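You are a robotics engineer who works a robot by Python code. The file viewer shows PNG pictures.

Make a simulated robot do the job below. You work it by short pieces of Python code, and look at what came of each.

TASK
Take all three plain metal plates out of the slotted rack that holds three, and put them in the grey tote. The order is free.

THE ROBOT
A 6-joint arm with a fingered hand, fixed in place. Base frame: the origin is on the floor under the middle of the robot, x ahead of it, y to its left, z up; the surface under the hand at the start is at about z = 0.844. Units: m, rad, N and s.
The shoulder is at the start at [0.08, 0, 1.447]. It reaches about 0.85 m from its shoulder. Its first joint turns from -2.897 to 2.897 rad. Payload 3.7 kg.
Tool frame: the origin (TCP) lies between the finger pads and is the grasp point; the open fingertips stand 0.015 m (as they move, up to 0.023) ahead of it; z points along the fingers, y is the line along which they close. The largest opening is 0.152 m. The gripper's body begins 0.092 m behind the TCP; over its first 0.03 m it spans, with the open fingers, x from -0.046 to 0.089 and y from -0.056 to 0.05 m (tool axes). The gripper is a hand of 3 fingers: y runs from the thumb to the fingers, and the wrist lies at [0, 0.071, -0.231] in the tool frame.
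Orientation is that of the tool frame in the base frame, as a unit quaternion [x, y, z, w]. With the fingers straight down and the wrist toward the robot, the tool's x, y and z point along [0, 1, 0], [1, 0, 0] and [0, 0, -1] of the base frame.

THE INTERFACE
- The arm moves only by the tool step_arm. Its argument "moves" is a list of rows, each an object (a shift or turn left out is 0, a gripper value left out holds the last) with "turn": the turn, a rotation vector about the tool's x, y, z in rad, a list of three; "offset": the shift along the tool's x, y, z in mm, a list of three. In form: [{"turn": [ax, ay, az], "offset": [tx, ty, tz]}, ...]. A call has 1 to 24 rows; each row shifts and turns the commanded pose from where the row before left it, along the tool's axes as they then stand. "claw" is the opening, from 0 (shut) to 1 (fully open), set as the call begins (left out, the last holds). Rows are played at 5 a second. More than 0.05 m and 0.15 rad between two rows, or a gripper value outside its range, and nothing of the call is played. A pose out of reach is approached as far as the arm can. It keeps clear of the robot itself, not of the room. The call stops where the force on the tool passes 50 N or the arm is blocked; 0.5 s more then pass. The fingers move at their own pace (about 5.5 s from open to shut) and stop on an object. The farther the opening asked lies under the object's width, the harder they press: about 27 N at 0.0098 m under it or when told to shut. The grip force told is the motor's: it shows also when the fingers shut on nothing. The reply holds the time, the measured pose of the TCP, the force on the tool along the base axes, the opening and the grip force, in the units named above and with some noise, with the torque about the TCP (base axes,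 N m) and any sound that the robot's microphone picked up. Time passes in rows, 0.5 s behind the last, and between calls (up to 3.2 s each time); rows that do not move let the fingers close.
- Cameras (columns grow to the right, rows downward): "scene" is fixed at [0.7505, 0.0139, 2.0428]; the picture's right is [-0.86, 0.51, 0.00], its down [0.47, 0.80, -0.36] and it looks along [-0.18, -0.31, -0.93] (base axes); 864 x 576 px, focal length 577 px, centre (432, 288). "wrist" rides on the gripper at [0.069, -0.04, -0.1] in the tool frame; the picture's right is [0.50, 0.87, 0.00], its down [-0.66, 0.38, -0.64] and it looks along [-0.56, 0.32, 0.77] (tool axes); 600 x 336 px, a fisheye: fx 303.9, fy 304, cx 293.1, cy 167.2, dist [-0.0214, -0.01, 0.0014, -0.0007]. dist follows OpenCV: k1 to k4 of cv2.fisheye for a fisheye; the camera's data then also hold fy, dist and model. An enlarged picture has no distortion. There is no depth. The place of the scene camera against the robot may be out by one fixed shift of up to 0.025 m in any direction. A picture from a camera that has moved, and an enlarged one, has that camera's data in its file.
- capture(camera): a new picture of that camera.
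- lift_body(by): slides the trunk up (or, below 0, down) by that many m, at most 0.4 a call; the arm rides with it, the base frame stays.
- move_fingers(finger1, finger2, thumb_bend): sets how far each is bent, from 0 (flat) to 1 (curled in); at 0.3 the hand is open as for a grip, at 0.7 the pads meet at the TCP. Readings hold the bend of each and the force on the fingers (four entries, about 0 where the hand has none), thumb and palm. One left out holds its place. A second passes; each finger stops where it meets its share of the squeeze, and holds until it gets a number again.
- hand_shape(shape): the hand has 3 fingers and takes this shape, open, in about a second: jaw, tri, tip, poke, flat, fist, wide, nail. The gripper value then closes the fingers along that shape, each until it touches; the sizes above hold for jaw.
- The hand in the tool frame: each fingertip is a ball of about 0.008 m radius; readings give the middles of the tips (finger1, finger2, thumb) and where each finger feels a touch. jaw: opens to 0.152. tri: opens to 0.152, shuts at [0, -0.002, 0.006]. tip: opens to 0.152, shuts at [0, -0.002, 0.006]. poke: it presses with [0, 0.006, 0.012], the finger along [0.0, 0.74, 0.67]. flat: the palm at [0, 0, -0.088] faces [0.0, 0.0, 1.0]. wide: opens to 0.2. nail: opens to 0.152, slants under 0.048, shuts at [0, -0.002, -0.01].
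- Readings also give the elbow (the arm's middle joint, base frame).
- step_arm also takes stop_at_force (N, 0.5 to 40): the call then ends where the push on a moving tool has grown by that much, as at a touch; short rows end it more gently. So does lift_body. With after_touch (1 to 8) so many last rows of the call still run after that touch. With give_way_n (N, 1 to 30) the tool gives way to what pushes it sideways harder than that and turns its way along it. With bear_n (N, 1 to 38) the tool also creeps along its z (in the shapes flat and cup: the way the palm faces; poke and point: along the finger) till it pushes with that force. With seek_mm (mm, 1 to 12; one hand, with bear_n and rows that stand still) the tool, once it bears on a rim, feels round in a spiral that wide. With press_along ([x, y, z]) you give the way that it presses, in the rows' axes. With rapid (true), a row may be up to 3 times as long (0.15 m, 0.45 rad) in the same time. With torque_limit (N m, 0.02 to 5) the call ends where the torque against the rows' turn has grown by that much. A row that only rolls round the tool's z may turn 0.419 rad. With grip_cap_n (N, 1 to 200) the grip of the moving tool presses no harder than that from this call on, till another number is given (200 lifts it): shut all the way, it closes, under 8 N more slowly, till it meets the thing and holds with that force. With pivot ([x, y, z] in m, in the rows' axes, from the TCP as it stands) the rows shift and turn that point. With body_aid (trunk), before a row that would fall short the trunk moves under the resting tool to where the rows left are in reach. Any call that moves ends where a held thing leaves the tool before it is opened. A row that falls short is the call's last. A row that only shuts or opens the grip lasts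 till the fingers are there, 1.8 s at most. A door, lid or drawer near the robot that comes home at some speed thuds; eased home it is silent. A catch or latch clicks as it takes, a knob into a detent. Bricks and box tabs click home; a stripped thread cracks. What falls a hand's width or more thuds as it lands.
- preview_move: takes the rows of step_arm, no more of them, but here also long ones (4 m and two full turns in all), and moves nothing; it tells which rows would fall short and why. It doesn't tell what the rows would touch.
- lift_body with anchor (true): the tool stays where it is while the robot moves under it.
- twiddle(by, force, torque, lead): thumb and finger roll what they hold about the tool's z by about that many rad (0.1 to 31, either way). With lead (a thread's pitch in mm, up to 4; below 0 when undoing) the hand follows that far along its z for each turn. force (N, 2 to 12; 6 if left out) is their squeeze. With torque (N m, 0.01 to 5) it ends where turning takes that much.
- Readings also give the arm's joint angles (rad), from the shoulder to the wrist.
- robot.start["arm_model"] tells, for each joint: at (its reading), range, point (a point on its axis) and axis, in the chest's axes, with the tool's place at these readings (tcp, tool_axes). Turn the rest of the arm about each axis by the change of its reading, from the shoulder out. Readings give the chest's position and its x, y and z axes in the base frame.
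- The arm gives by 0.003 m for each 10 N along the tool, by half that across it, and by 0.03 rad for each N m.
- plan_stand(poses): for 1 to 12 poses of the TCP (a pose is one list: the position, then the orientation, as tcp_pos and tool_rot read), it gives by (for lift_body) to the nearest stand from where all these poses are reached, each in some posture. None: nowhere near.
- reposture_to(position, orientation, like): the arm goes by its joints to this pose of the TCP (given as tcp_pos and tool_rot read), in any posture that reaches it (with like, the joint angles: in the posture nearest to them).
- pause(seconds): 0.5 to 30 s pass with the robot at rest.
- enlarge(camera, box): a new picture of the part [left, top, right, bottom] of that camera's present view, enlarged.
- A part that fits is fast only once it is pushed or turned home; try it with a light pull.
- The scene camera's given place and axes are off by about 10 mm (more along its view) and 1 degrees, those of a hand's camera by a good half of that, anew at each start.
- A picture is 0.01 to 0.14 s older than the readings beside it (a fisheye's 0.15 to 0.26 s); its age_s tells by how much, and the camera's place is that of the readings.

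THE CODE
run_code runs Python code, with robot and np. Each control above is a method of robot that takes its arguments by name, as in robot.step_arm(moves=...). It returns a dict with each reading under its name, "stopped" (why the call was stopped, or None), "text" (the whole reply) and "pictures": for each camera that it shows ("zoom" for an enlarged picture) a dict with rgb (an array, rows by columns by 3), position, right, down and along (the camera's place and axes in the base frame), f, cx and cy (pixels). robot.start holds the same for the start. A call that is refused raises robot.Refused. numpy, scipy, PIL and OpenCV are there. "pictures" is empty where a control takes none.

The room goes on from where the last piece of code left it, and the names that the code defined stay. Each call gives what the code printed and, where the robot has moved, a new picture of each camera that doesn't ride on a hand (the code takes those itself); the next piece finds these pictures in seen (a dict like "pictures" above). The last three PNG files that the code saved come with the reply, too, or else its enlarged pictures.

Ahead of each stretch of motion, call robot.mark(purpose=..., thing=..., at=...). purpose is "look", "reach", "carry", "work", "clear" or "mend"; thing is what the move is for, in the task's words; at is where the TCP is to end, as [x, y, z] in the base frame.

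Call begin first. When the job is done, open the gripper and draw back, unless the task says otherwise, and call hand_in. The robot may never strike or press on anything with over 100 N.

Request:
begin()

```text
The code runs in /workdir/runs/start0.
time: 0.0
tcp_pos: [0.127, -0.5648, 1.172]
tool_rot: [0.707, 0.707, 0.0, 0.0]
contact_force: [-0.2, 0.2, -0.2]
wrist_torque: [-0.02, -0.01, 0.04]
width: 0.1518
grasp_force: 0.1
shape: jaw
bend: [0.3, 0.3, 0.3]
finger forces: [0.0, 0.2, 0.1, 0.1, 0.0, 0.1]
fingertips: [[0.0731, 0.042, 0.0059], [-0.0731, 0.0412, 0.0056], [0.0001, -0.0842, 0.0058]]
joint angles: [1.367, 1.122, 0.0, 0.859, -0.77, -2.011, -1.696]
elbow: [0.1454, -0.3153, 1.3336]
trunk travel left (down, up): [-0.808, 0.032]
chest position: [0.0011, 0.0, 1.4464]
chest axes: [[1.0, 0.0, 0.0], [0.0, 1.0, 0.0002], [0.0, -0.0002, 1.0]]
at 0 s; pictures: scene
```

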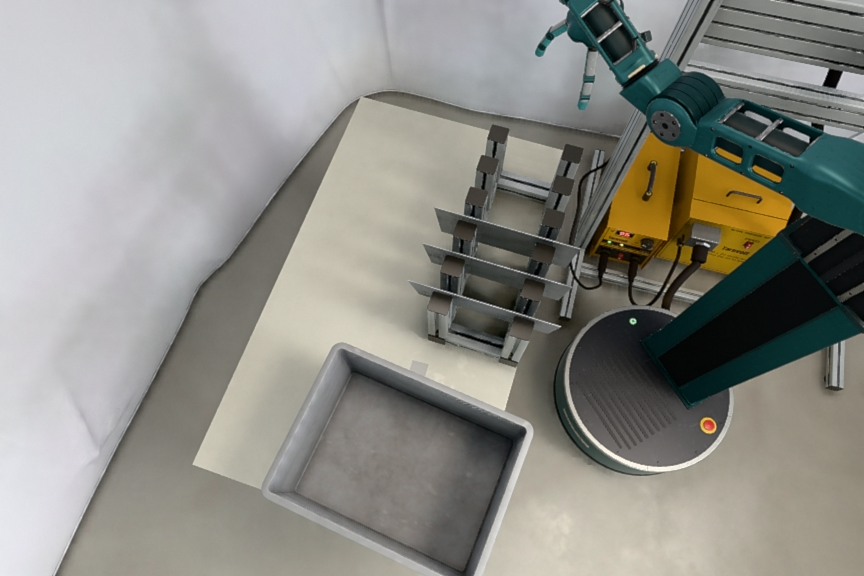

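```python
import json
s=robot.start
for k,v in s.items():
    if k not in('pictures','text'): print(k,v)
p=s['pictures']['scene']
print({k:v for k,v in p.items() if k!='rgb'})
from PIL import Image
z=robot.enlarge(camera='scene',box=[390,110,630,380])
print({k:(v if k!='rgb' else v.shape) for k,v in z['pictures']['zoom'].items()})
Image.fromarray(z['pictures']['zoom']['rgb']).save('z1.png')
w=robot.capture(camera='wrist')
print({k:(v if k!='rgb' else v.shape) for k,v in w['pictures']['wrist'].items()})
Image.fromarray(w['pictures']['wrist']['rgb']).save('w1.png')
```

```text
stopped None
time 0.0
tcp_pos [0.127, -0.5648, 1.172]
tool_rot [0.707, 0.707, 0.0, 0.0]
contact_force [-0.2, 0.2, -0.2]
wrist_torque [-0.02, -0.01, 0.04]
width 0.1518
grasp_force 0.1
shape jaw
bend [0.3, 0.3, 0.3]
finger forces [0.0, 0.2, 0.1, 0.1, 0.0, 0.1]
fingertips [[0.0731, 0.042, 0.0059], [-0.0731, 0.0412, 0.0056], [0.0001, -0.0842, 0.0058]]
joint angles [1.367, 1.122, 0.0, 0.859, -0.77, -2.011, -1.696]
elbow [0.1454, -0.3153, 1.3336]
trunk travel left (down, up) [-0.808, 0.032]
chest position [0.0011, 0.0, 1.4464]
chest axes [[1.0, 0.0, 0.0], [0.0, 1.0, 0.0002], [0.0, -0.0002, 1.0]]
arm_model {'at': [1.36624, 1.1226, 0.0, 0.85835, -0.76899, -2.0101, -1.69698], 'range': [[-2.86234, 2.86234], [-1.15192, 2.16421], [0.0, 0.0], [0.03491, 2.56563], [-2.86234, 2.86234], [-2.00713, 0.95993], [-3.00197, 3.00197]], 'point': [[0.08, 0.0003, 0.0983], [0.08, 0.0003, 0.0001], [0.0988, -0.0901, -0.0443], [0.1456, -0.3158, -0.1162], [0.164, -0.4047, -0.1149], [0.1972, -0.5644, -0.0439], [0.1522, -0.5645, -0.0975]], 'axis': [[0.0, -0.0002, -1.0], [-0.9792, -0.2031, 0.0001], [0.0, 0.0, 0.0], [-0.9792, -0.2031, 0.0001], [0.1862, -0.8978, 0.399], [-0.76, 0.1258, 0.6377], [-0.6428, -0.0002, -0.766]], 'slides': [False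, False, False, False, False, False, False], 'tcp': [0.1264, -0.5645, -0.2745], 'tool_axes': [[-0.0002, 1.0, 0.0], [1.0, 0.0002, 0.0], [0.0, 0.0, -1.0]]}
{'position': array([0.7505, 0.0139, 2.0428]), 'right': array([-0.8616,  0.5076,  0.    ]), 'down': array([ 0.4737,  0.804 , -0.3594]), 'along': array([-0.1824, -0.3097, -0.9332]), 'f': 577.0, 'cx': 432.0, 'cy': 288.0, 'age_s': 0.085}
{'position': array([0.7505, 0.0139, 2.0428]), 'right': array([-0.8616,  0.5076,  0.    ]), 'down': array([ 0.4737,  0.804 , -0.3594]), 'along': array([-0.1824, -0.3097, -0.9332]), 'f': 1230.9, 'cx': 265.6, 'cy': 379.7, 'age_s': 0.085, 'rgb': (576, 864, 3)}
{'position': array([ 0.086 , -0.4962,  1.2717]), 'right': array([8.655e-01, 5.008e-01, 1.000e-04]), 'down': array([ 0.3833, -0.6626,  0.6434]), 'along': array([ 0.3222, -0.5569, -0.7655]), 'f': 303.9, 'cx': 293.1, 'cy': 167.2, 'fy': 304.0, 'dist': array([-0.0214, -0.01  ,  0.0014, -0.0007]), 'model': 'fisheye', 'age_s': 0.173, 'rgb': (336, 600, 3)}
at 0 s; pictures: z1.png, w1.png
```

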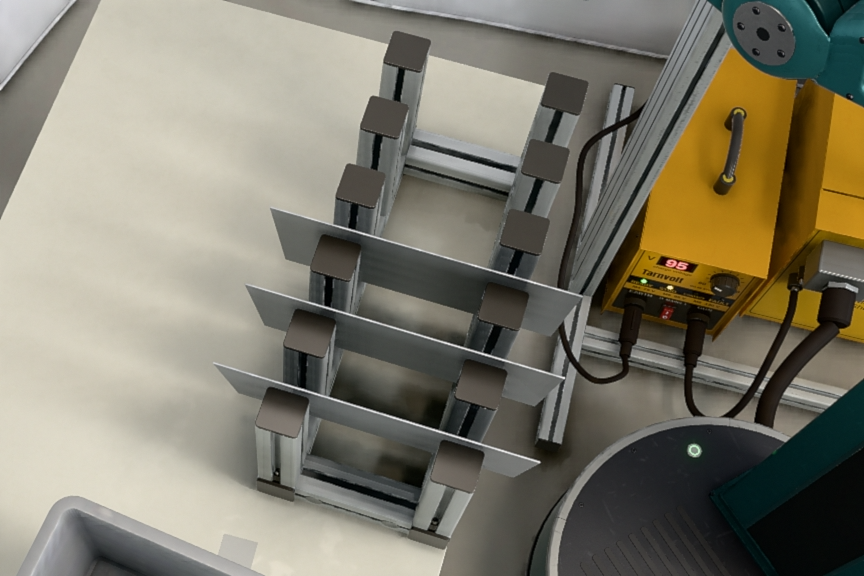

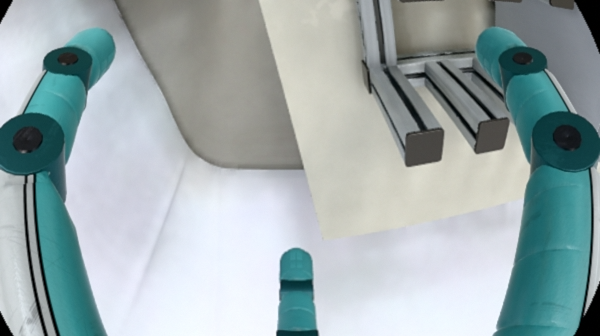

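```python
def zoom(box,name,cam='scene'):
    z=robot.enlarge(camera=cam,box=box)['pictures']['zoom']
    Image.fromarray(z['rgb']).save(name)
    print(name,{k:(v if k!='rgb' else v.shape) for k,v in z.items() if k in('f','cx','cy','rgb')})
    return z
W0=w['pictures']['wrist']
Z1=z['pictures']['zoom']
ZA=zoom([395,195,545,295+55],'za.png')
ZB=zoom([480,225,600,375],'zb.png')
ZC=zoom([240,325,560,576],'zc.png')
```

```text
za.png {'f': 2144.1, 'cx': 290.8, 'cy': 345.6, 'rgb': (576, 864, 3)}
zb.png {'f': 2215.5, 'cx': 17.3, 'cy': 241.9, 'rgb': (576, 864, 3)}
zc.png {'f': 1324.0, 'cx': 505.4, 'cy': -84.9, 'rgb': (576, 864, 3)}
at 0 s; pictures: za.png, zb.png, zc.png
```

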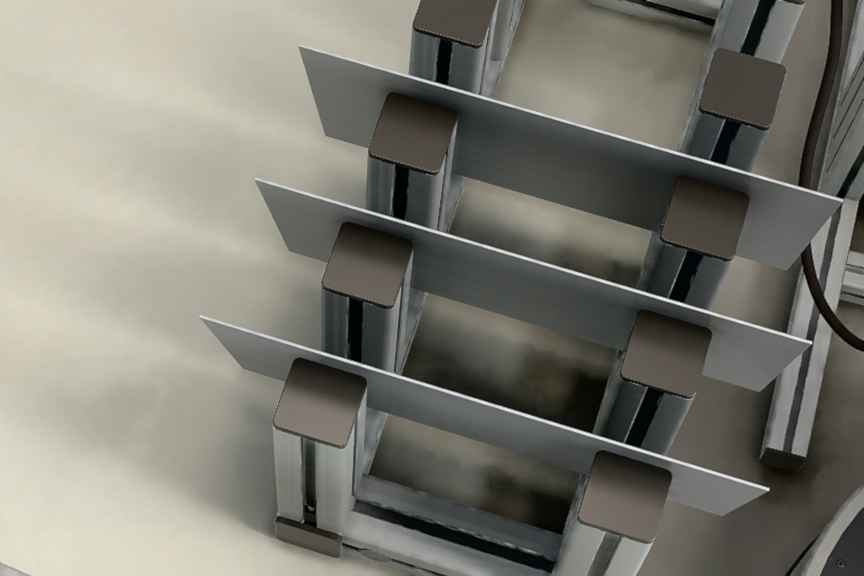

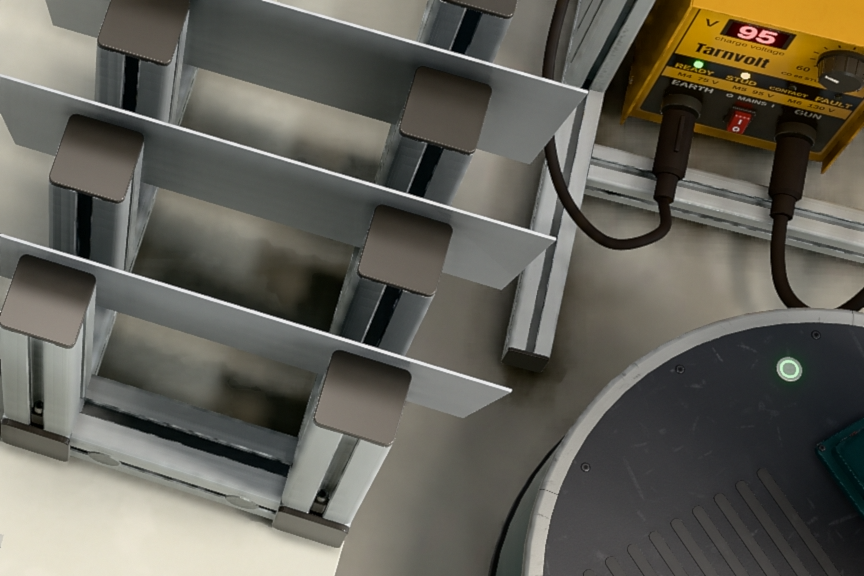

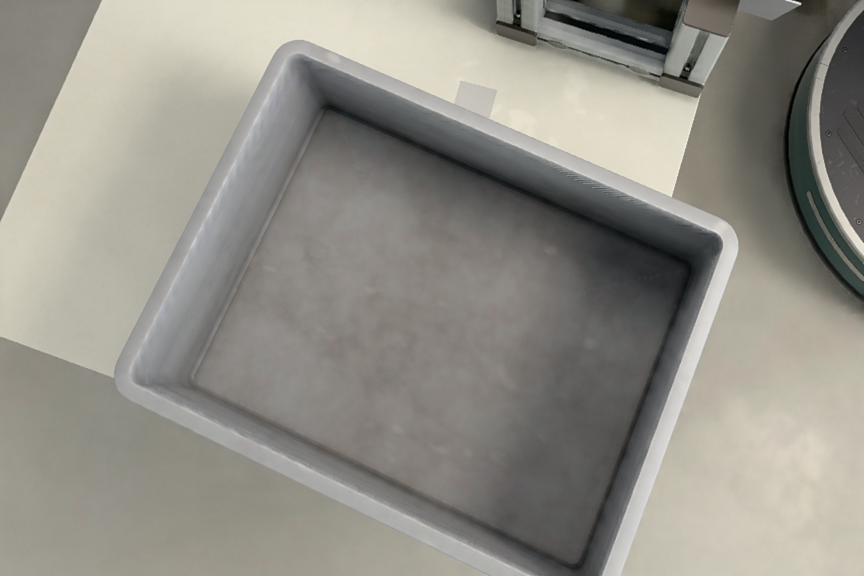

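```python
import cv2
from scipy.spatial.transform import Rotation as Rot
np.set_printoptions(precision=4,suppress=True,linewidth=150)
S0=robot.start['pictures']['scene']
def ray(c,u,v):
    if c.get('model')=='fisheye':
        K=np.array([[c['f'],0,c['cx']],[0,c['fy'],c['cy']],[0,0,1.]])
        xd=(u-c['cx'])/c['f']; yd=(v-c['cy'])/c['fy']; td=np.hypot(xd,yd); t=td; k=c['dist']
        for _ in range(20): t=td/(1+k[0]*t**2+k[1]*t**4+k[2]*t**6+k[3]*t**8)
        d=np.array([np.sin(t)*xd/td,np.sin(t)*yd/td,np.cos(t)])
    else:
        d=np.array([(u-c['cx'])/c['f'],(v-c['cy'])/c['f'],1.])
    d=d[0]*np.array(c['right'])+d[1]*np.array(c['down'])+d[2]*np.array(c['along'])
    return np.array(c['position']),d/np.linalg.norm(d)
def atz(c,u,v,z):
    o,d=ray(c,u,v); return o+d*(z-o[2])/d[2]
def proj(c,P):
    q=np.array(P)-np.array(c['position']); x,y,zz=q@c['right'],q@c['down'],q@c['along']
    if c.get('model')=='fisheye':
        r=np.hypot(x,y); t=np.arctan2(r,zz); k=c['dist']; td=t*(1+k[0]*t**2+k[1]*t**4+k[2]*t**6+k[3]*t**8)
        return np.array([c['cx']+c['f']*td*x/r,c['cy']+c['fy']*td*y/r])
    return np.array([c['cx']+c['f']*x/zz,c['cy']+c['f']*y/zz])
def tri(*obs):
    A=np.zeros((3,3));b=np.zeros(3);rs=[ray(*o) for o in obs]
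    for o,d in rs:
        M=np.eye(3)-np.outer(d,d);A+=M;b+=M@o
    P=np.linalg.solve(A,b)
    return P,[float(np.linalg.norm(np.cross(P-o,d))) for o,d in rs]
print('table',[atz(S0,*p,0.844) for p in [(361,97),(193,464),(505,410),(560,149)]])
print('table corner tri',tri((S0,361,97),(W0,324,240)))
print('post far right',tri((Z1,565,93),(W0,424,147)))
print('post far left',tri((Z1,407,51),(W0,491,135)))
print('post 2 right',tri((Z1,545,161),(W0,491,135)))
ZW=zoom([330,0,600,200],'zw.png','wrist')
```

```text
table [array([ 0.4072, -0.9259,  0.844 ]), array([ 1.1172, -0.3019,  0.844 ]), array([ 0.5233, -0.0758,  0.844 ]), array([ 0.06  , -0.5394,  0.844 ])]
table corner tri (array([ 0.412 , -0.9145,  0.8762]), [0.011157698702638854, 0.011157698702638929])
post far right (array([ 0.1913, -0.4727,  1.1165]), [0.07278135288523777, 0.0727813528852378])
post far left (array([ 0.2873, -0.5146,  1.0921]), [0.000708635315817832, 0.000708635315817797])
post 2 right (array([ 0.2474, -0.4372,  1.0938]), [0.07862207691262431, 0.07862207691262431])
zw.png {'f': 257.4, 'cx': 47.8, 'cy': 551.9, 'rgb': (600, 600, 3)}
at 0 s; pictures: zw.png
```

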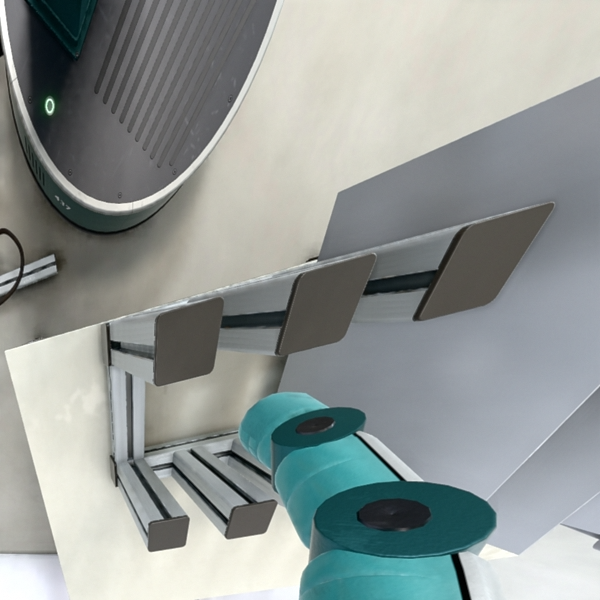

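```python
print({k:v for k,v in ZW.items() if k!='rgb'})
for n,a,b in [('L1',(407,51),(168,533)),('L2',(384,116),(251,519)),('R1',(565,93),(188,340)),('R2',(545,161),(325,304)),('R3',(524,230),(482,264))]:
    print(n,tri((Z1,*a),(ZW,*b)))
print('plate3 bottom right',tri((ZA,786,269),(ZW,338,192)))
ZW2=zoom([450,0,600,140],'zw2.png','wrist')
ZW3=zoom([340,0,520,180],'zw3.png','wrist')
```

```text
{'position': array([ 0.086 , -0.4962,  1.2717]), 'right': array([0.8655, 0.5008, 0.0001]), 'down': array([ 0.3833, -0.6626,  0.6434]), 'along': array([ 0.3222, -0.5569, -0.7655]), 'f': 257.4, 'cx': 47.8, 'cy': 551.9, 'age_s': 0.173}
L1 (array([ 0.2669, -0.5547,  1.0521]), [0.01509824048804678, 0.015098240488047017])
L2 (array([ 0.3267, -0.5032,  1.0505]), [0.013962668404432235, 0.013962668404432211])
R1 (array([ 0.1642, -0.4385,  1.0394]), [0.013204583917399641, 0.01320458391739976])
R2 (array([ 0.2256, -0.3839,  1.0425]), [0.011825196782285323, 0.011825196782285259])
R3 (array([ 0.2853, -0.3316,  1.0463]), [0.01045162558162812, 0.010451625581628083])
plate3 bottom right (array([ 0.2567, -0.2714,  0.8853]), [0.010008299455046088, 0.010008299455046069])
zw2.png {'f': 293.4, 'cx': -29.4, 'cy': 629.1, 'rgb': (600, 600, 3)}
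zw3.png {'f': 613.8, 'cx': -95.9, 'cy': 539.6, 'rgb': (600, 600, 3)}
at 0 s; pictures: zw2.png, zw3.png
```

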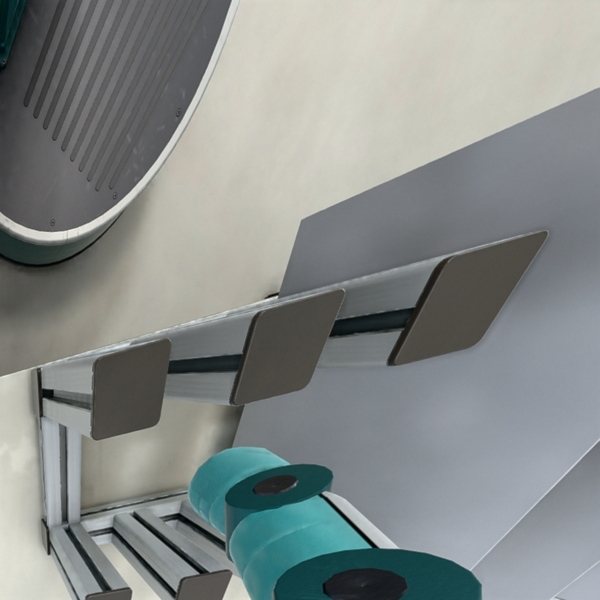

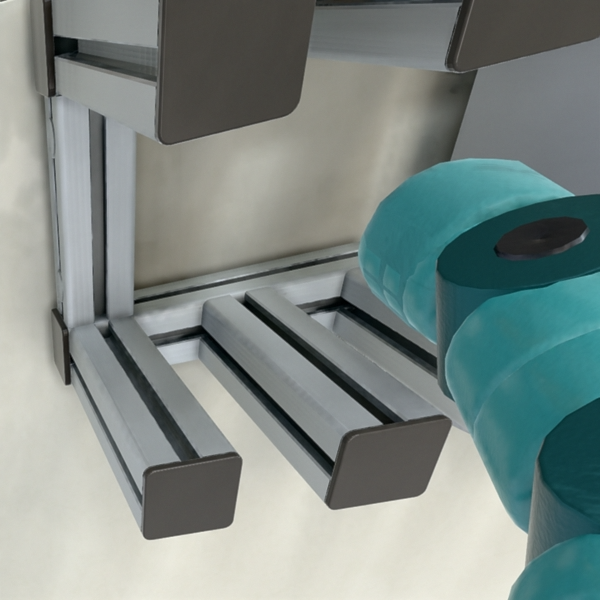

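```python
from PIL import ImageDraw
def Tof(r): return np.array(r['tcp_pos']),Rot.from_quat(r['tool_rot']).as_matrix()
def tips(r):
    p,R=Tof(r); return [p+R@np.array(t) for t in r['fingertips']]
def draw(c,pts,name,lines=(),r=4):
    im=Image.fromarray(c['rgb']).copy(); d=ImageDraw.Draw(im)
    for P in pts:
        u,v=proj(c,P); d.ellipse([u-r,v-r,u+r,v+r],outline=(255,0,0))
    for A,B in lines:
        q=[tuple(proj(c,np.array(A)+(np.array(B)-np.array(A))*t)) for t in np.linspace(0,1,12)]
        d.line(q,fill=(255,0,0))
    im.save(name)
ZH=zoom([520,0,700,120],'zh.png')
draw(ZH,tips(robot.start),'zh.png')
print([proj(ZH,t) for t in tips(robot.start)])
ZD=zoom([455,115,605,240],'zd.png')
draw(W0,tips(robot.start),'w1.png')
print([proj(W0,t) for t in tips(robot.start)])
Image.open('w1.png').resize((1500,840),Image.LANCZOS).save('w1.png')
```

```text
zh.png {'f': 2769.4, 'cx': -422.4, 'cy': 1382.4, 'rgb': (576, 864, 3)}
[array([203.7922, 442.3271]), array([ -2.1533, 189.7023]), array([354.7221, 188.9412])]
zd.png {'f': 2658.6, 'cx': -19.6, 'cy': 797.2, 'rgb': (576, 864, 3)}
[array([471.8758,  72.7829]), array([293.3691, 258.3796]), array([118.6594,  72.1717])]
at 0 s; pictures: zh.png, zd.png, w1.png
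```

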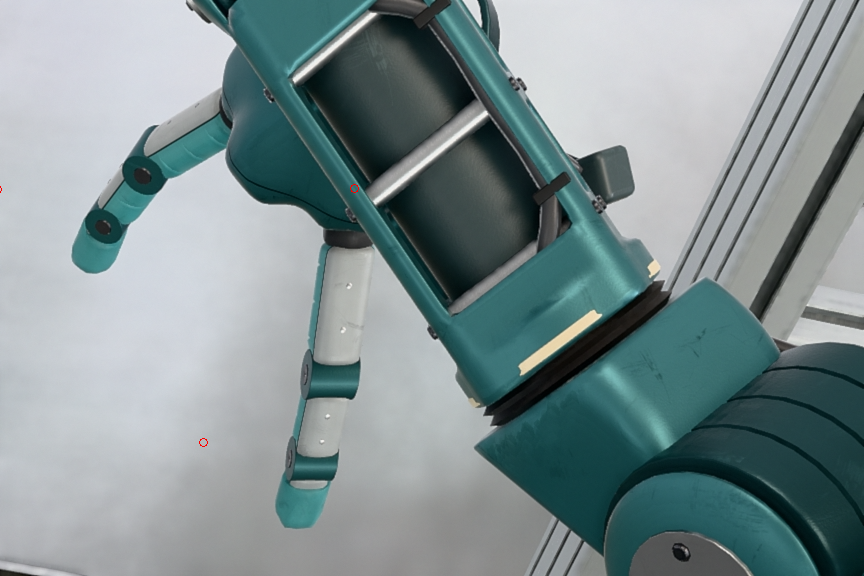

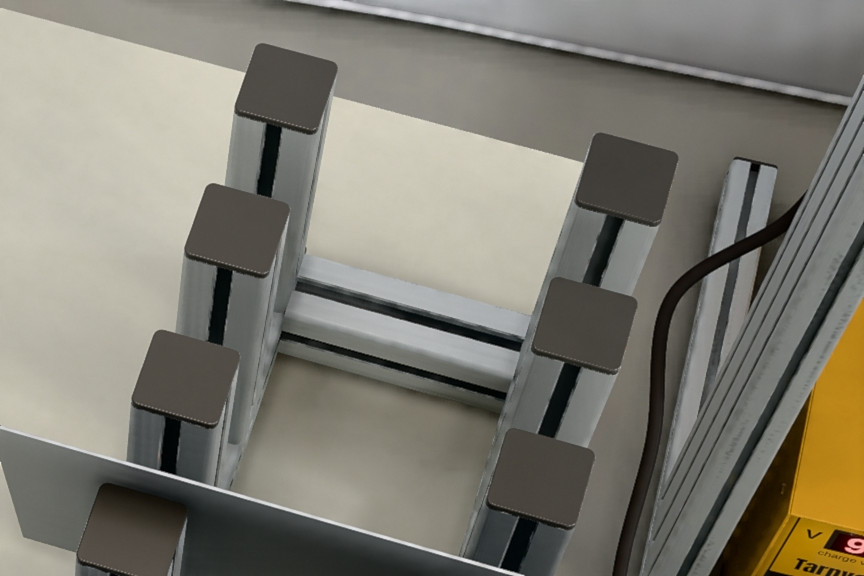

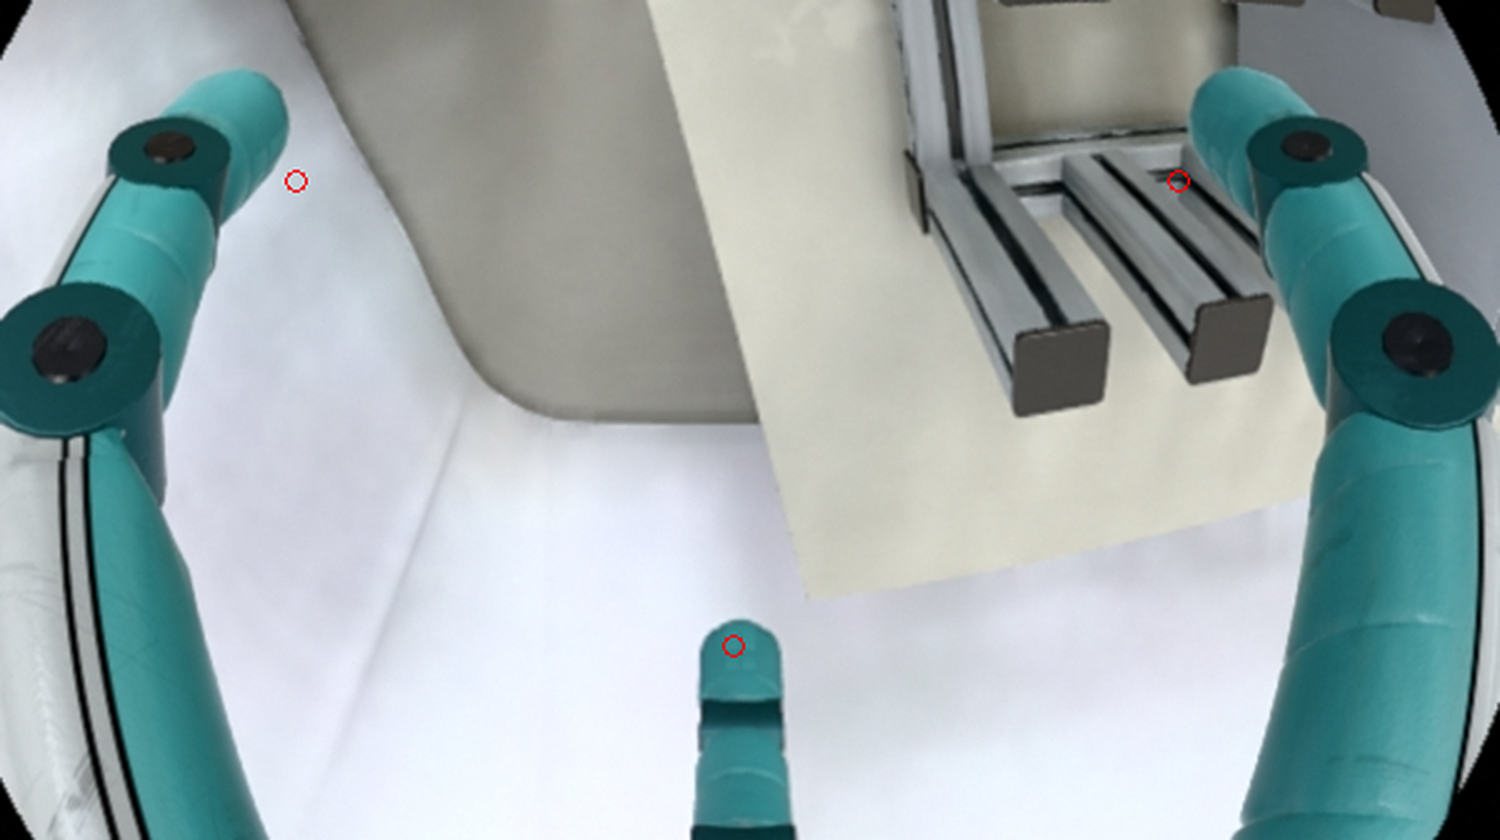

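```python
from scipy.optimize import least_squares
def corr(c,x):
    # x: shift in camera axes (3), rotation in camera axes (3)
    M=np.array([c['right'],c['down'],c['along']]).T
    U,_,Vt=np.linalg.svd(M); M=U@Vt
    M2=M@Rot.from_rotvec(x[3:]).as_matrix()
    d=dict(c); d['position']=np.array(c['position'])+M@x[:3]; d['right'],d['down'],d['along']=M2.T
    return d
a=zoom([60,15,150,105],'t1.png','wrist'); b=zoom([450,15,540,105],'t2.png','wrist'); c_=zoom([255,235,335,315],'t3.png','wrist')
TW=[b,c_,a]
im=Image.new('RGB',(1800,600))
for i,t in enumerate([a,c_,b]): im.paste(Image.fromarray(t['rgb']),(600*i,0))
import os
for f in('t1.png','t2.png','t3.png'): os.remove(f)
im.save('tips.png')
ZBASE=zoom([545,295,745,485],'zbase.png')
```

```text
t1.png {'f': 957.2, 'cx': 1098.4, 'cy': 766.8, 'rgb': (600, 600, 3)}
t2.png {'f': 862.6, 'cx': -502.3, 'cy': 739.1, 'rgb': (600, 600, 3)}
t3.png {'f': 1940.7, 'cx': 286.4, 'cy': -440.6, 'rgb': (600, 600, 3)}
zbase.png {'f': 1749.1, 'cx': -213.7, 'cy': -21.2, 'rgb': (576, 864, 3)}
at 0 s; pictures: tips.png, zbase.png
```

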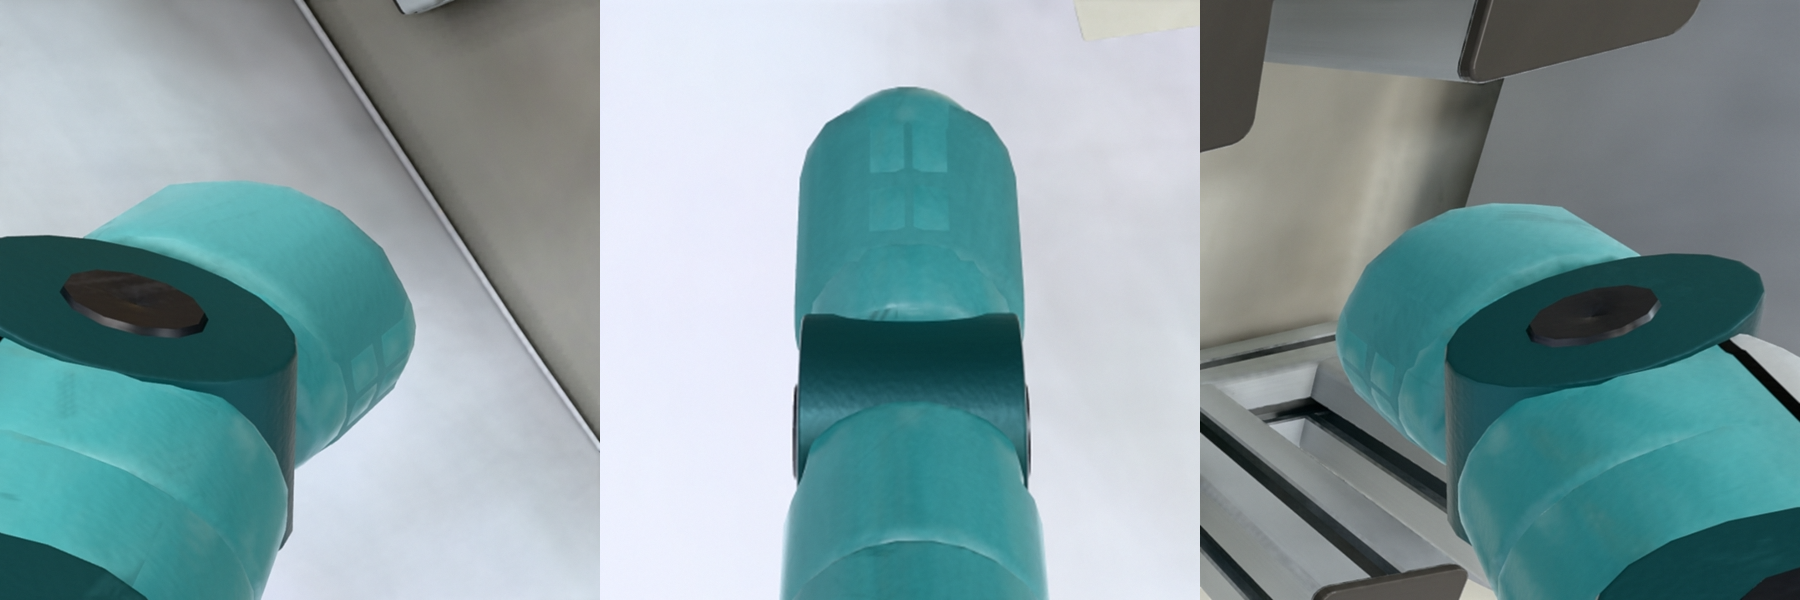

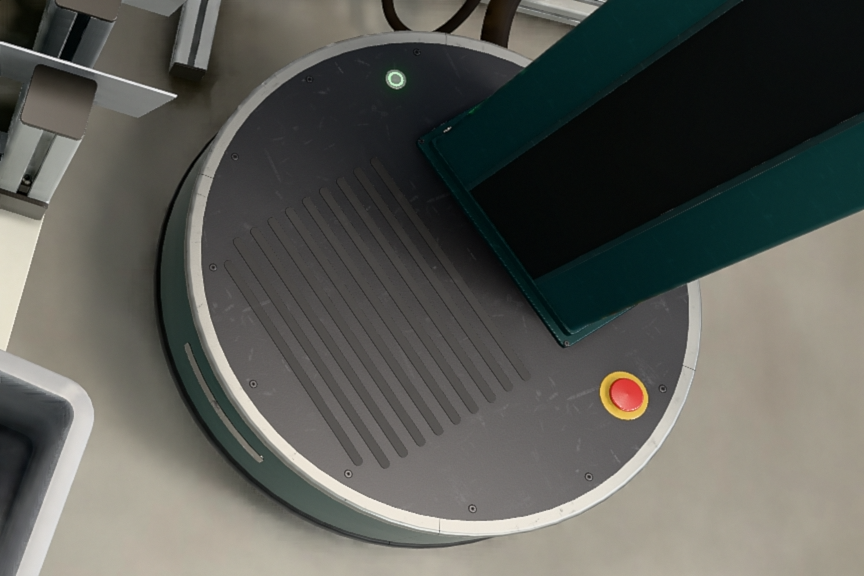

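```python
def rackP(q,i,row,du=0,dv=0,z=None):
    x0,y0,yaw,pitch,sp,zt=q
    u=np.array([np.cos(yaw),np.sin(yaw),0]); v=np.array([-np.sin(yaw),np.cos(yaw),0])
    return np.array([x0,y0,zt if z is None else z])+u*(pitch*(i-1)+du)+v*(row*sp/2+dv)
# row -1 = L (far from robot), +1 = R
post_s=[(ZD,1,-1,287,87),(ZD,2,-1,237,229),(ZD,3,-1,186,378),(ZD,1,1,627,177.5),(ZD,2,1,584.5,324),(ZD,3,1,540,478),
(ZA,4,-1,414,132),(ZA,5,-1,367,264),(ZA,6,-1,320,402),(ZA,4,1,705,217),(ZA,5,1,666,353),(ZA,6,1,625.5,496)]
post_w=[(ZW3,1,-1,191,497),(ZW3,2,-1,389,465),(ZW2,1,1,131,390),(ZW2,2,1,289,349),(ZW2,3,1,471,301)]
screws=[(416,52),(310,79),(235,156),(213,267),(253,384),(348,473),(472,509),(589,477),(662,388)]
T0=tips(robot.start)
tip_s=[(ZH,T0[0],300,506),(ZH,T0[1],94,251)]
tip_w=[(W0,T0[0],495,45),(W0,T0[1],296,263),(W0,T0[2],97,46)]
def angres(c,x,P,u,v):
    cc=corr(c,x); o,d=ray(cc,u,v); e=(P-o)/np.linalg.norm(P-o)
    a=np.cross(d,cc['down']);a/=np.linalg.norm(a); b=np.cross(d,a)
    return np.array([e@a,e@b])
def res(X,verbose=False):
    xs,xw,q=X[:6],X[6:12],X[12:18]; rs,zs,a0=X[18:21]; tc=X[21:24]
    r={}
    r['ps']=np.concatenate([angres(c,xs,rackP(q,i,row),u,v) for c,i,row,u,v in post_s])/0.0006
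    r['pw']=np.concatenate([angres(c,xw,rackP(q,i,row),u,v) for c,i,row,u,v in post_w])/0.002
    r['ts']=np.concatenate([angres(c,xs,P,u,v) for c,P,u,v in tip_s])/0.002
    r['tw']=np.concatenate([angres(c,xw,P,u,v) for c,P,u,v in tip_w])/0.015
    r['sc']=np.concatenate([angres(ZBASE,xs,np.array([rs*np.cos(a0+k*np.pi/6),rs*np.sin(a0+k*np.pi/6),zs]),*s) for k,s in enumerate(screws)])/0.001
    r['tc']=np.concatenate([angres(S0,xs,tc,361,97)/0.002,angres(TW[1],xw,tc,483,42)/0.002,[(tc[2]-0.844)/0.005]])
    r['pr']=np.concatenate([xs/[.018,.018,.022,.015,.015,.015],xw/[.005,.005,.01,.01,.01,.01]])
    if verbose:
        for k,v in r.items(): print(k,v.round(1))
    return np.concatenate(list(r.values()))
X0=np.r_[np.zeros(12),0.215,-0.497,0.72,0.08,0.155,1.045,0.25,0.3,-2.1,0.41,-0.92,0.844]
sol=least_squares(res,X0,x_scale=0.01); X=sol.x; res(X,True)
sd=np.sqrt(np.diag(np.linalg.inv(sol.jac.T@sol.jac)))
print(X[:6],X[6:12],X[12:18],X[18:21],np.degrees(X[20]),X[21:],sep='\n'); print(sd)
```

```text
ps [ 0.2 -0.1 -0.3  0.  -0.1  0.4  0.3 -0.2 -0.  -0.1 -0.3  0.4  0.5 -0.3 -0.6  0.1  0.1 -0.  -0.2 -0.1 -0.1 -0.1  0.4 -0.1]
pw [-0.1 -0.2 -0.3 -0.1 -0.1  0.2  0.3  0.2  0.4 -0.3]
ts [ 0.4  0.4 -0.1 -0.2]
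tw [-0.3 -0.5  0.2  0.7  0.1 -0.3]
sc [-0.2 -0.1  0.4 -0.   0.1 -0.1  0.   0.1 -0.1  0.3 -0.1 -0.2 -0.2  0.3  0.1  0.1 -0.2 -0.4]
tc [ 0.2 -0.1  0.1  0.1  0.4]
pr [-1.1 -0.8 -0.8  0.2 -1.  -0.7  0.   0.8  1.9 -0.5 -0.6  0.1]
[-0.0204 -0.0139 -0.0184  0.0023 -0.0149 -0.0104]
[ 0.0001  0.004   0.0191 -0.0053 -0.0055  0.0012]
[ 0.2289 -0.527   0.7334  0.0802  0.1596  1.0418]
[ 0.239   0.2498 -2.1023]
-120.45055621822839
[ 0.439  -0.975   0.8459]
[0.007  0.0078 0.0068 0.0047 0.0054 0.0068 0.0015 0.0013 0.0015 0.0044 0.0066 0.0063 0.0014 0.0014 0.007  0.0006 0.0011 0.0021 0.0022 0.0166 0.0077
 0.0047 0.0055 0.0037]
at 0 s; pictures: none, as the robot has not moved
```

```python
def res2(X): return np.r_[res(X),(X[15]-0.08)/0.0002,(X[16]-0.16)/0.0005,(X[20]+2*np.pi/3)/0.003]
sol=least_squares(res2,X,x_scale=0.01); X=sol.x; print(X)
xs,xw,q=X[:6],X[6:12],X[12:18]
U=np.array([np.cos(q[2]),np.sin(q[2]),0]);V=np.array([-U[1],U[0],0]);Zv=np.array([0,0,1.]);O=np.array([q[0],q[1],0])
def rk(P): return np.array([(P-O)@U,(P-O)@V,P[2]])
cs=lambda c:corr(c,xs); cw=lambda c:corr(c,xw)
P,e=tri((cs(ZA),786,269),(cw(ZW),338,192)); print('pl3 bottom right',rk(P),e)
# plate corners: top-left, top-right, bottom-right, bottom-left in ZA
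pc={3:[(299,46),(842,200),(786,269),(326,136)],4:[(255,179),(812,343),(760,392),(290,251)],5:[(200,316),(769,490),(723,516),(244,369)]}
def plateC(p,L,H):
    ub,vc,zb,lean,yw=p
    e1=V*np.cos(yw)-U*np.sin(yw); n=np.cross(e1,Zv); e2=Zv*np.cos(lean)+n*np.sin(lean)
    B=O+U*ub+V*vc+Zv*zb
    return [B-e1*L/2+e2*H,B+e1*L/2+e2*H,B+e1*L/2,B-e1*L/2]
def rp(y):
    L,H,zb=y[:3]; r=[]
    for j,k in enumerate((3,4,5)):
        ub,vc,lean,yw=y[3+4*j:7+4*j]
        C=plateC((ub,vc,zb,lean,yw),L,H)
        for Pn,uv in zip(C,pc[k]): r+=list(proj(cs(ZA),Pn)-uv)
        if k==3: r+=list((proj(cw(ZW2),C[2])-(302,220))/2)
    return np.array(r)
y0=np.r_[0.26,0.2,0.884,0.18,0,0.2,0,0.26,0,0.2,0,0.34,0,0.2,0]
s2=least_squares(rp,y0,x_scale=0.01); y=s2.x; print(y[:3],y[3:].reshape(3,4),s2.fun.round(1),np.sqrt(np.diag(np.linalg.inv(s2.jac.T@s2.jac))))
for j in range(3):
    ub,vc,lean,yw=y[3+4*j:7+4*j]; print([rk(c) for c in plateC((ub,vc,y[2],lean,yw),y[0],y[1])])
print('tote floor',[atz(cs(ZC),*p,0.848) for p in [(326,104),(695,264),(583,570),(189,382)]])
ZE=zoom([320,335,400,400],'ze.png'); ZF=zoom([250,450,330,515],'zf.png'); ZG=zoom([470,400,550,465],'zg.png')
```

```text
[-0.0151 -0.0153 -0.0196  0.0002 -0.0179 -0.0152 -0.0001  0.004   0.0191 -0.006  -0.0025 -0.0024  0.2288 -0.5266  0.7387  0.0801  0.1598  1.0418
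  0.2385  0.2535 -2.0954  0.4414 -0.9741  0.8457]
pl3 bottom right [0.1792 0.1418 0.882 ] [0.0001276320528685925, 0.00012763205286858012]
[0.2896 0.2012 0.8824] [[ 0.1798 -0.0031  0.2411  0.0032]
 [ 0.2604  0.0004  0.2392  0.0005]
 [ 0.3406 -0.0015  0.2382 -0.0002]] [-0.4 -0.2  0.7  0.3 -0.  -0.1 -0.6 -0.2 -0.1 -0.4  0.8 -0.1  0.2  0.4 -0.9 -0.4 -0.3  0.1  0.6  0.2  0.4  0.1 -1.  -0.  -0.2 -0.3] [0.0006 0.0023 0.0012 0.0006 0.0003 0.004  0.0021 0.0007 0.0003 0.0034 0.002  0.0006 0.0003 0.0029 0.0019]
[array([ 0.2283, -0.1478,  1.0777]), array([0.2274, 0.1418, 1.0777]), array([0.1793, 0.1417, 0.8824]), array([ 0.1802, -0.1479,  0.8824])]
[array([ 0.3081, -0.1444,  1.0778]), array([0.3079, 0.1452, 1.0778]), array([0.2603, 0.1452, 0.8824]), array([ 0.2604, -0.1444,  0.8824])]
[array([ 0.388 , -0.1463,  1.0779]), array([0.3881, 0.1432, 1.0779]), array([0.3406, 0.1432, 0.8824]), array([ 0.3406, -0.1463,  0.8824])]
tote floor [array([ 0.7807, -0.3339,  0.848 ]), array([ 0.558 , -0.0411,  0.848 ]), array([0.7705, 0.1221, 0.848 ]), array([ 0.9947, -0.1724,  0.848 ])]
ze.png {'f': 5112.8, 'cx': 1070.0, 'cy': -416.5, 'rgb': (576, 864, 3)}
zf.png {'f': 5112.8, 'cx': 1690.3, 'cy': -1435.6, 'rgb': (576, 864, 3)}
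zg.png {'f': 5112.8, 'cx': -259.2, 'cy': -992.5, 'rgb': (576, 864, 3)}
at 0 s; pictures: ze.png, zf.png, zg.png
```

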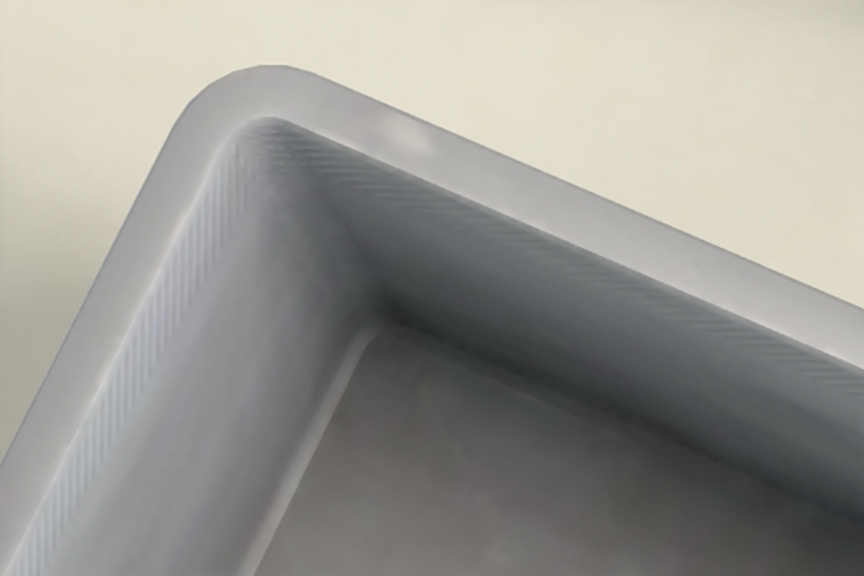

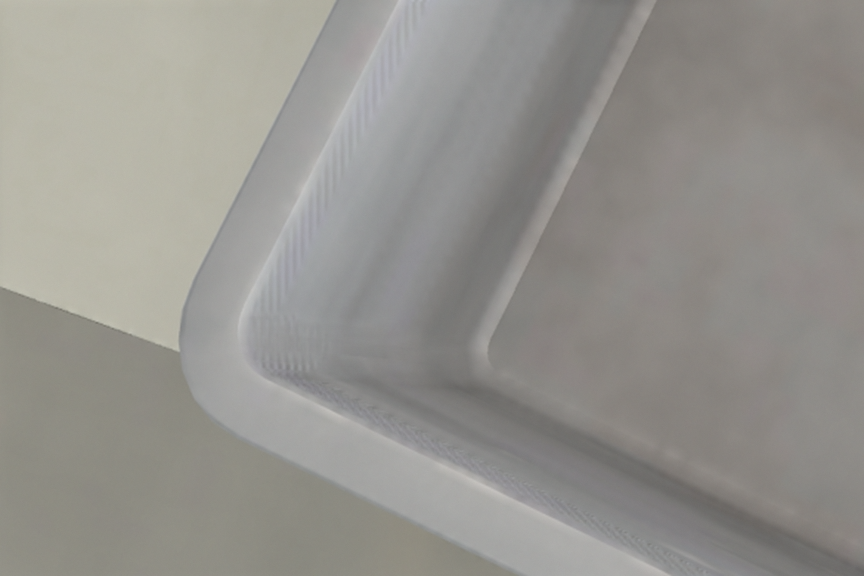

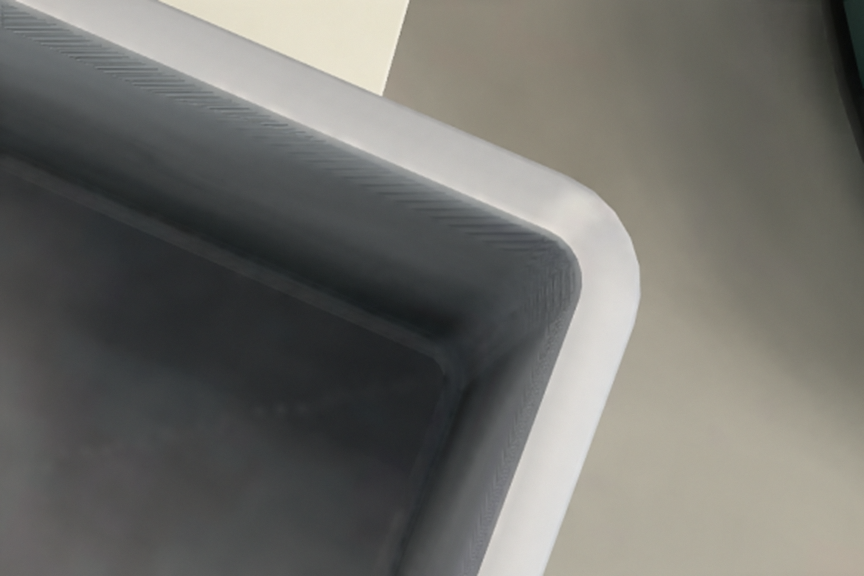

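```python
def toteP(t,sa,sb,top):
    cx,cy,yaw,a,b,h,fl=t
    A=np.array([np.cos(yaw),np.sin(yaw),0]);B=np.array([-A[1],A[0],0])
    return np.array([cx,cy,0.848+(h if top else 0)])+A*sa*(a/2+fl*top)+B*sb*(b/2+fl*top)
ob=[(ZE,-1,-1,1,254,105),(ZE,-1,-1,0,379,329),(ZF,1,-1,1,222,357),(ZF,1,-1,0,481,365),(ZG,-1,1,1,593,253),(ZG,-1,1,0,445,362),(ZC,1,1,0,579,566)]
def rt(t): return np.concatenate([(proj(cs(c),toteP(t,sa,sb,top))-(u,v))*1000/c['f'] for c,sa,sb,top,u,v in ob])
s3=least_squares(rt,[0.776,-0.106,0.65,0.26,0.36,0.16,0.005],x_scale=0.01); tt=s3.x; print(tt,s3.fun,np.sqrt(np.diag(np.linalg.inv(s3.jac.T@s3.jac))))
cor=[(-1,-1),(1,-1),(1,1),(-1,1)]
ln=[(toteP(tt,*cor[i],top),toteP(tt,*cor[(i+1)%4],top)) for i in range(4) for top in(0,1)]
draw(cs(ZC),[],'o1.png',ln)
ZP=zoom([520,305,570,345],'zp.png')
ZQ=zoom([400,345,450,385],'zq.png')
```

```text
[ 0.7779 -0.1066  0.6491  0.2628  0.362   0.1728  0.0068] [-0.8255  0.0762 -0.4022  0.1339  0.9539  0.0066  0.0359  0.0888  0.5899 -0.6187  1.016   0.5258 -1.4715 -0.1118] [0.0004 0.0006 0.0018 0.001  0.0011 0.0076 0.0014]
zp.png {'f': 8308.3, 'cx': -1195.2, 'cy': -244.8, 'rgb': (576, 864, 3)}
zq.png {'f': 8308.3, 'cx': 532.8, 'cy': -820.8, 'rgb': (576, 864, 3)}
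at 0 s; pictures: o1.png, zp.png, zq.png
```

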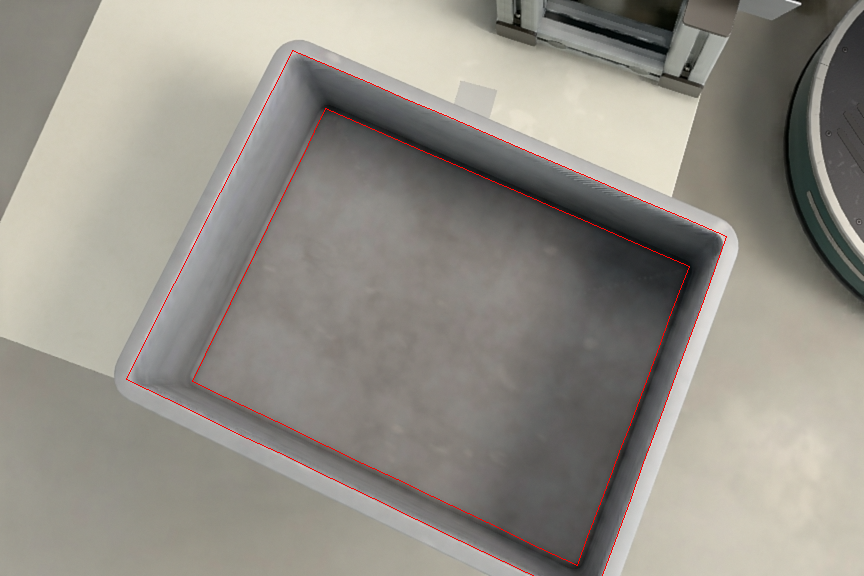

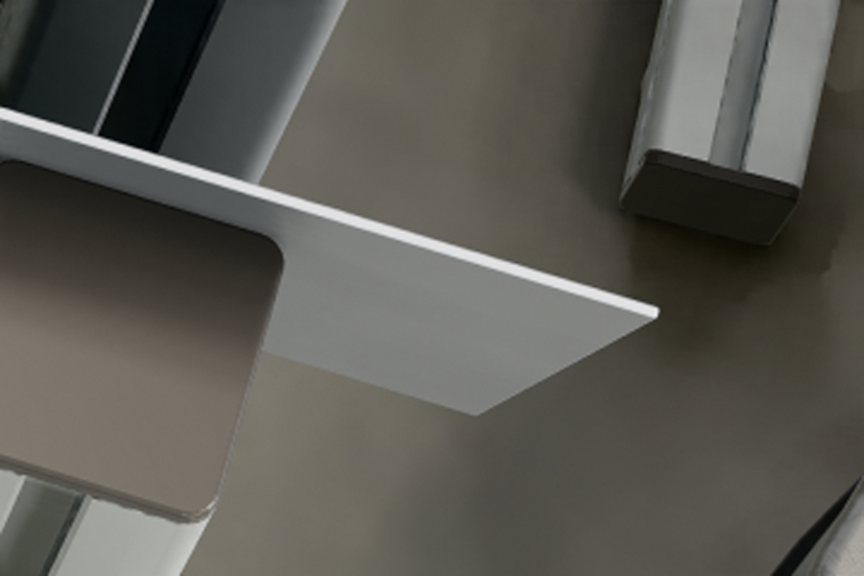

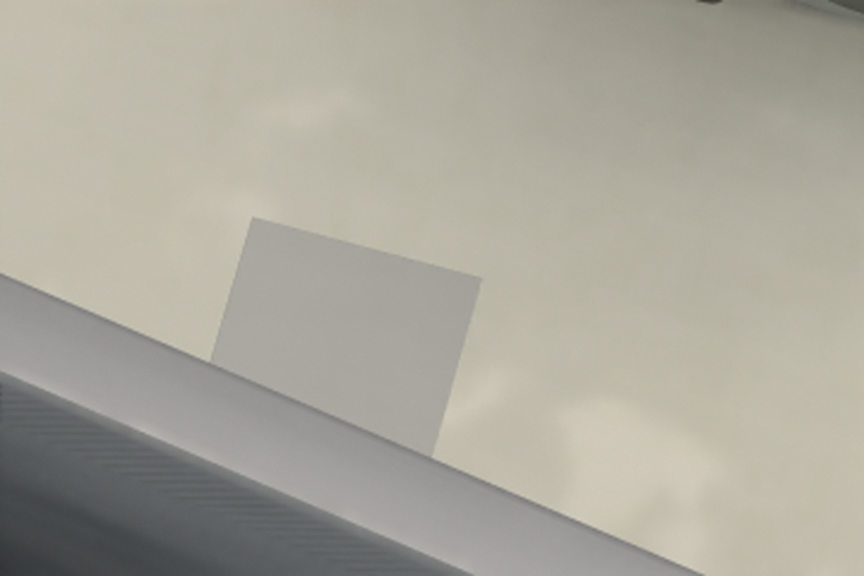

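```python
AM=robot.start['arm_model']; q_at=np.array(AM['at']); rng=np.array(AM['range']); PT=np.array(AM['point']); AX=np.array(AM['axis'])
JI=[0,1,3,4,5,6]
def fk(qq,cz):
    R=np.eye(3); t=np.array([0.0011,0,cz]); pts=[]
    for i in range(7):
        pts.append(R@PT[i]+t)
        if i==2: continue
        Ri=Rot.from_rotvec(AX[i]/np.linalg.norm(AX[i])*(qq[i]-q_at[i])).as_matrix()
        t=t+R@(PT[i]-Ri@PT[i]); R=R@Ri
    return R@np.array(AM['tcp'])+t,R@np.array(AM['tool_axes']).T,np.array(pts)
def ik(p,Rm,cz,q0):
    def f(x):
        qq=np.zeros(7);qq[JI]=x; P,R,_=fk(qq,cz)
        return np.r_[(P-p),0.2*Rot.from_matrix(R@Rm.T).as_rotvec()]
    x0=np.clip(np.array(q0)[JI],rng[JI,0]+1e-4,rng[JI,1]-1e-4)
    s=least_squares(f,x0,bounds=(rng[JI,0],rng[JI,1]),max_nfev=40); qq=np.zeros(7);qq[JI]=s.x
    return qq,np.linalg.norm(s.fun)
print(fk(np.array(robot.start['joint angles']),1.4464))
# finger joints from wrist picture
p0,R0=Tof(robot.start)
def fing(c,r,u,v,az,off):
    p,R=Tof(r); o,d=ray(cw(c),u,v); o=R.T@(o-p); d=R.T@d
    e=np.array([np.cos(az),np.sin(az),0]); n=np.array([-e[1],e[0],0]); n*=np.sign(n@o)
    P=o+d*(off-o@n)/(d@n); return np.array([P@e,P[2]])
for off in(0.008,0.010):
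    print(off,[fing(W0,robot.start,*uv,np.radians(30),off) for uv in[(522.5,58.5),(567,137.5)]],[fing(W0,robot.start,*uv,np.radians(-90),off) for uv in[(67.5,58.5),(28,139)]])
def fingS(c,r,u,v,az,off):
    p,R=Tof(r); o,d=ray(cs(c),u,v); o=R.T@(o-p); d=R.T@d
    e=np.array([np.cos(az),np.sin(az),0]); n=np.array([-e[1],e[0],0]); n*=np.sign(n@o)
    P=o+d*(off-o@n)/(d@n); return np.array([P@e,P[2]])
print([fingS(ZH,robot.start,u,v,np.radians(150),off) for u,v,off in[(94,251,0),(103,227,.009),(143,176,.01),(240,105,0)]])
print('table',[rk(atz(cs(S0),*p,0.844)) for p in [(361,97),(193,464),(505,410),(560,149)]])
print('tote',[rk(toteP(tt,*c,1)) for c in cor])
ZI=zoom([520,0,864,260],'zi.png')
```

```text
(array([ 0.1269, -0.5644,  1.1718]), array([[ 0.0023,  1.    , -0.0008],
       [ 1.    , -0.0023, -0.0002],
       [-0.0002, -0.0008, -1.    ]]), array([[ 0.0811,  0.0003,  1.5447],
       [ 0.0811,  0.0003,  1.4465],
       [ 0.0998, -0.0901,  1.402 ],
       [ 0.1464, -0.3158,  1.33  ],
       [ 0.1648, -0.4047,  1.3313],
       [ 0.1979, -0.5644,  1.4023],
       [ 0.1528, -0.5644,  1.3488]]))
0.008 [array([ 0.08  , -0.0177]), array([ 0.0692, -0.0507])] [array([ 0.0799, -0.0198]), array([ 0.0682, -0.0514])]
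0.01 [array([ 0.078 , -0.0206]), array([ 0.0677, -0.0522])] [array([ 0.078 , -0.0227]), array([ 0.0668, -0.0529])]
[array([0.0843, 0.0048]), array([ 0.08  , -0.0188]), array([ 0.0683, -0.0524]), array([ 0.0407, -0.0925])]
table [array([-0.1449, -0.4737,  0.844 ]), array([ 0.8212, -0.4722,  0.844 ]), array([0.5169, 0.1022, 0.844 ]), array([-0.148,  0.057,  0.844])]
tote [array([ 0.5343, -0.2339,  1.0208]), array([ 0.8096, -0.2586,  1.0208]), array([0.8432, 0.1155, 1.0208]), array([0.5679, 0.1402, 1.0208])]
zi.png {'f': 1278.2, 'cx': -93.0, 'cy': 638.0, 'rgb': (576, 864, 3)}
at 0 s; pictures: zi.png
```

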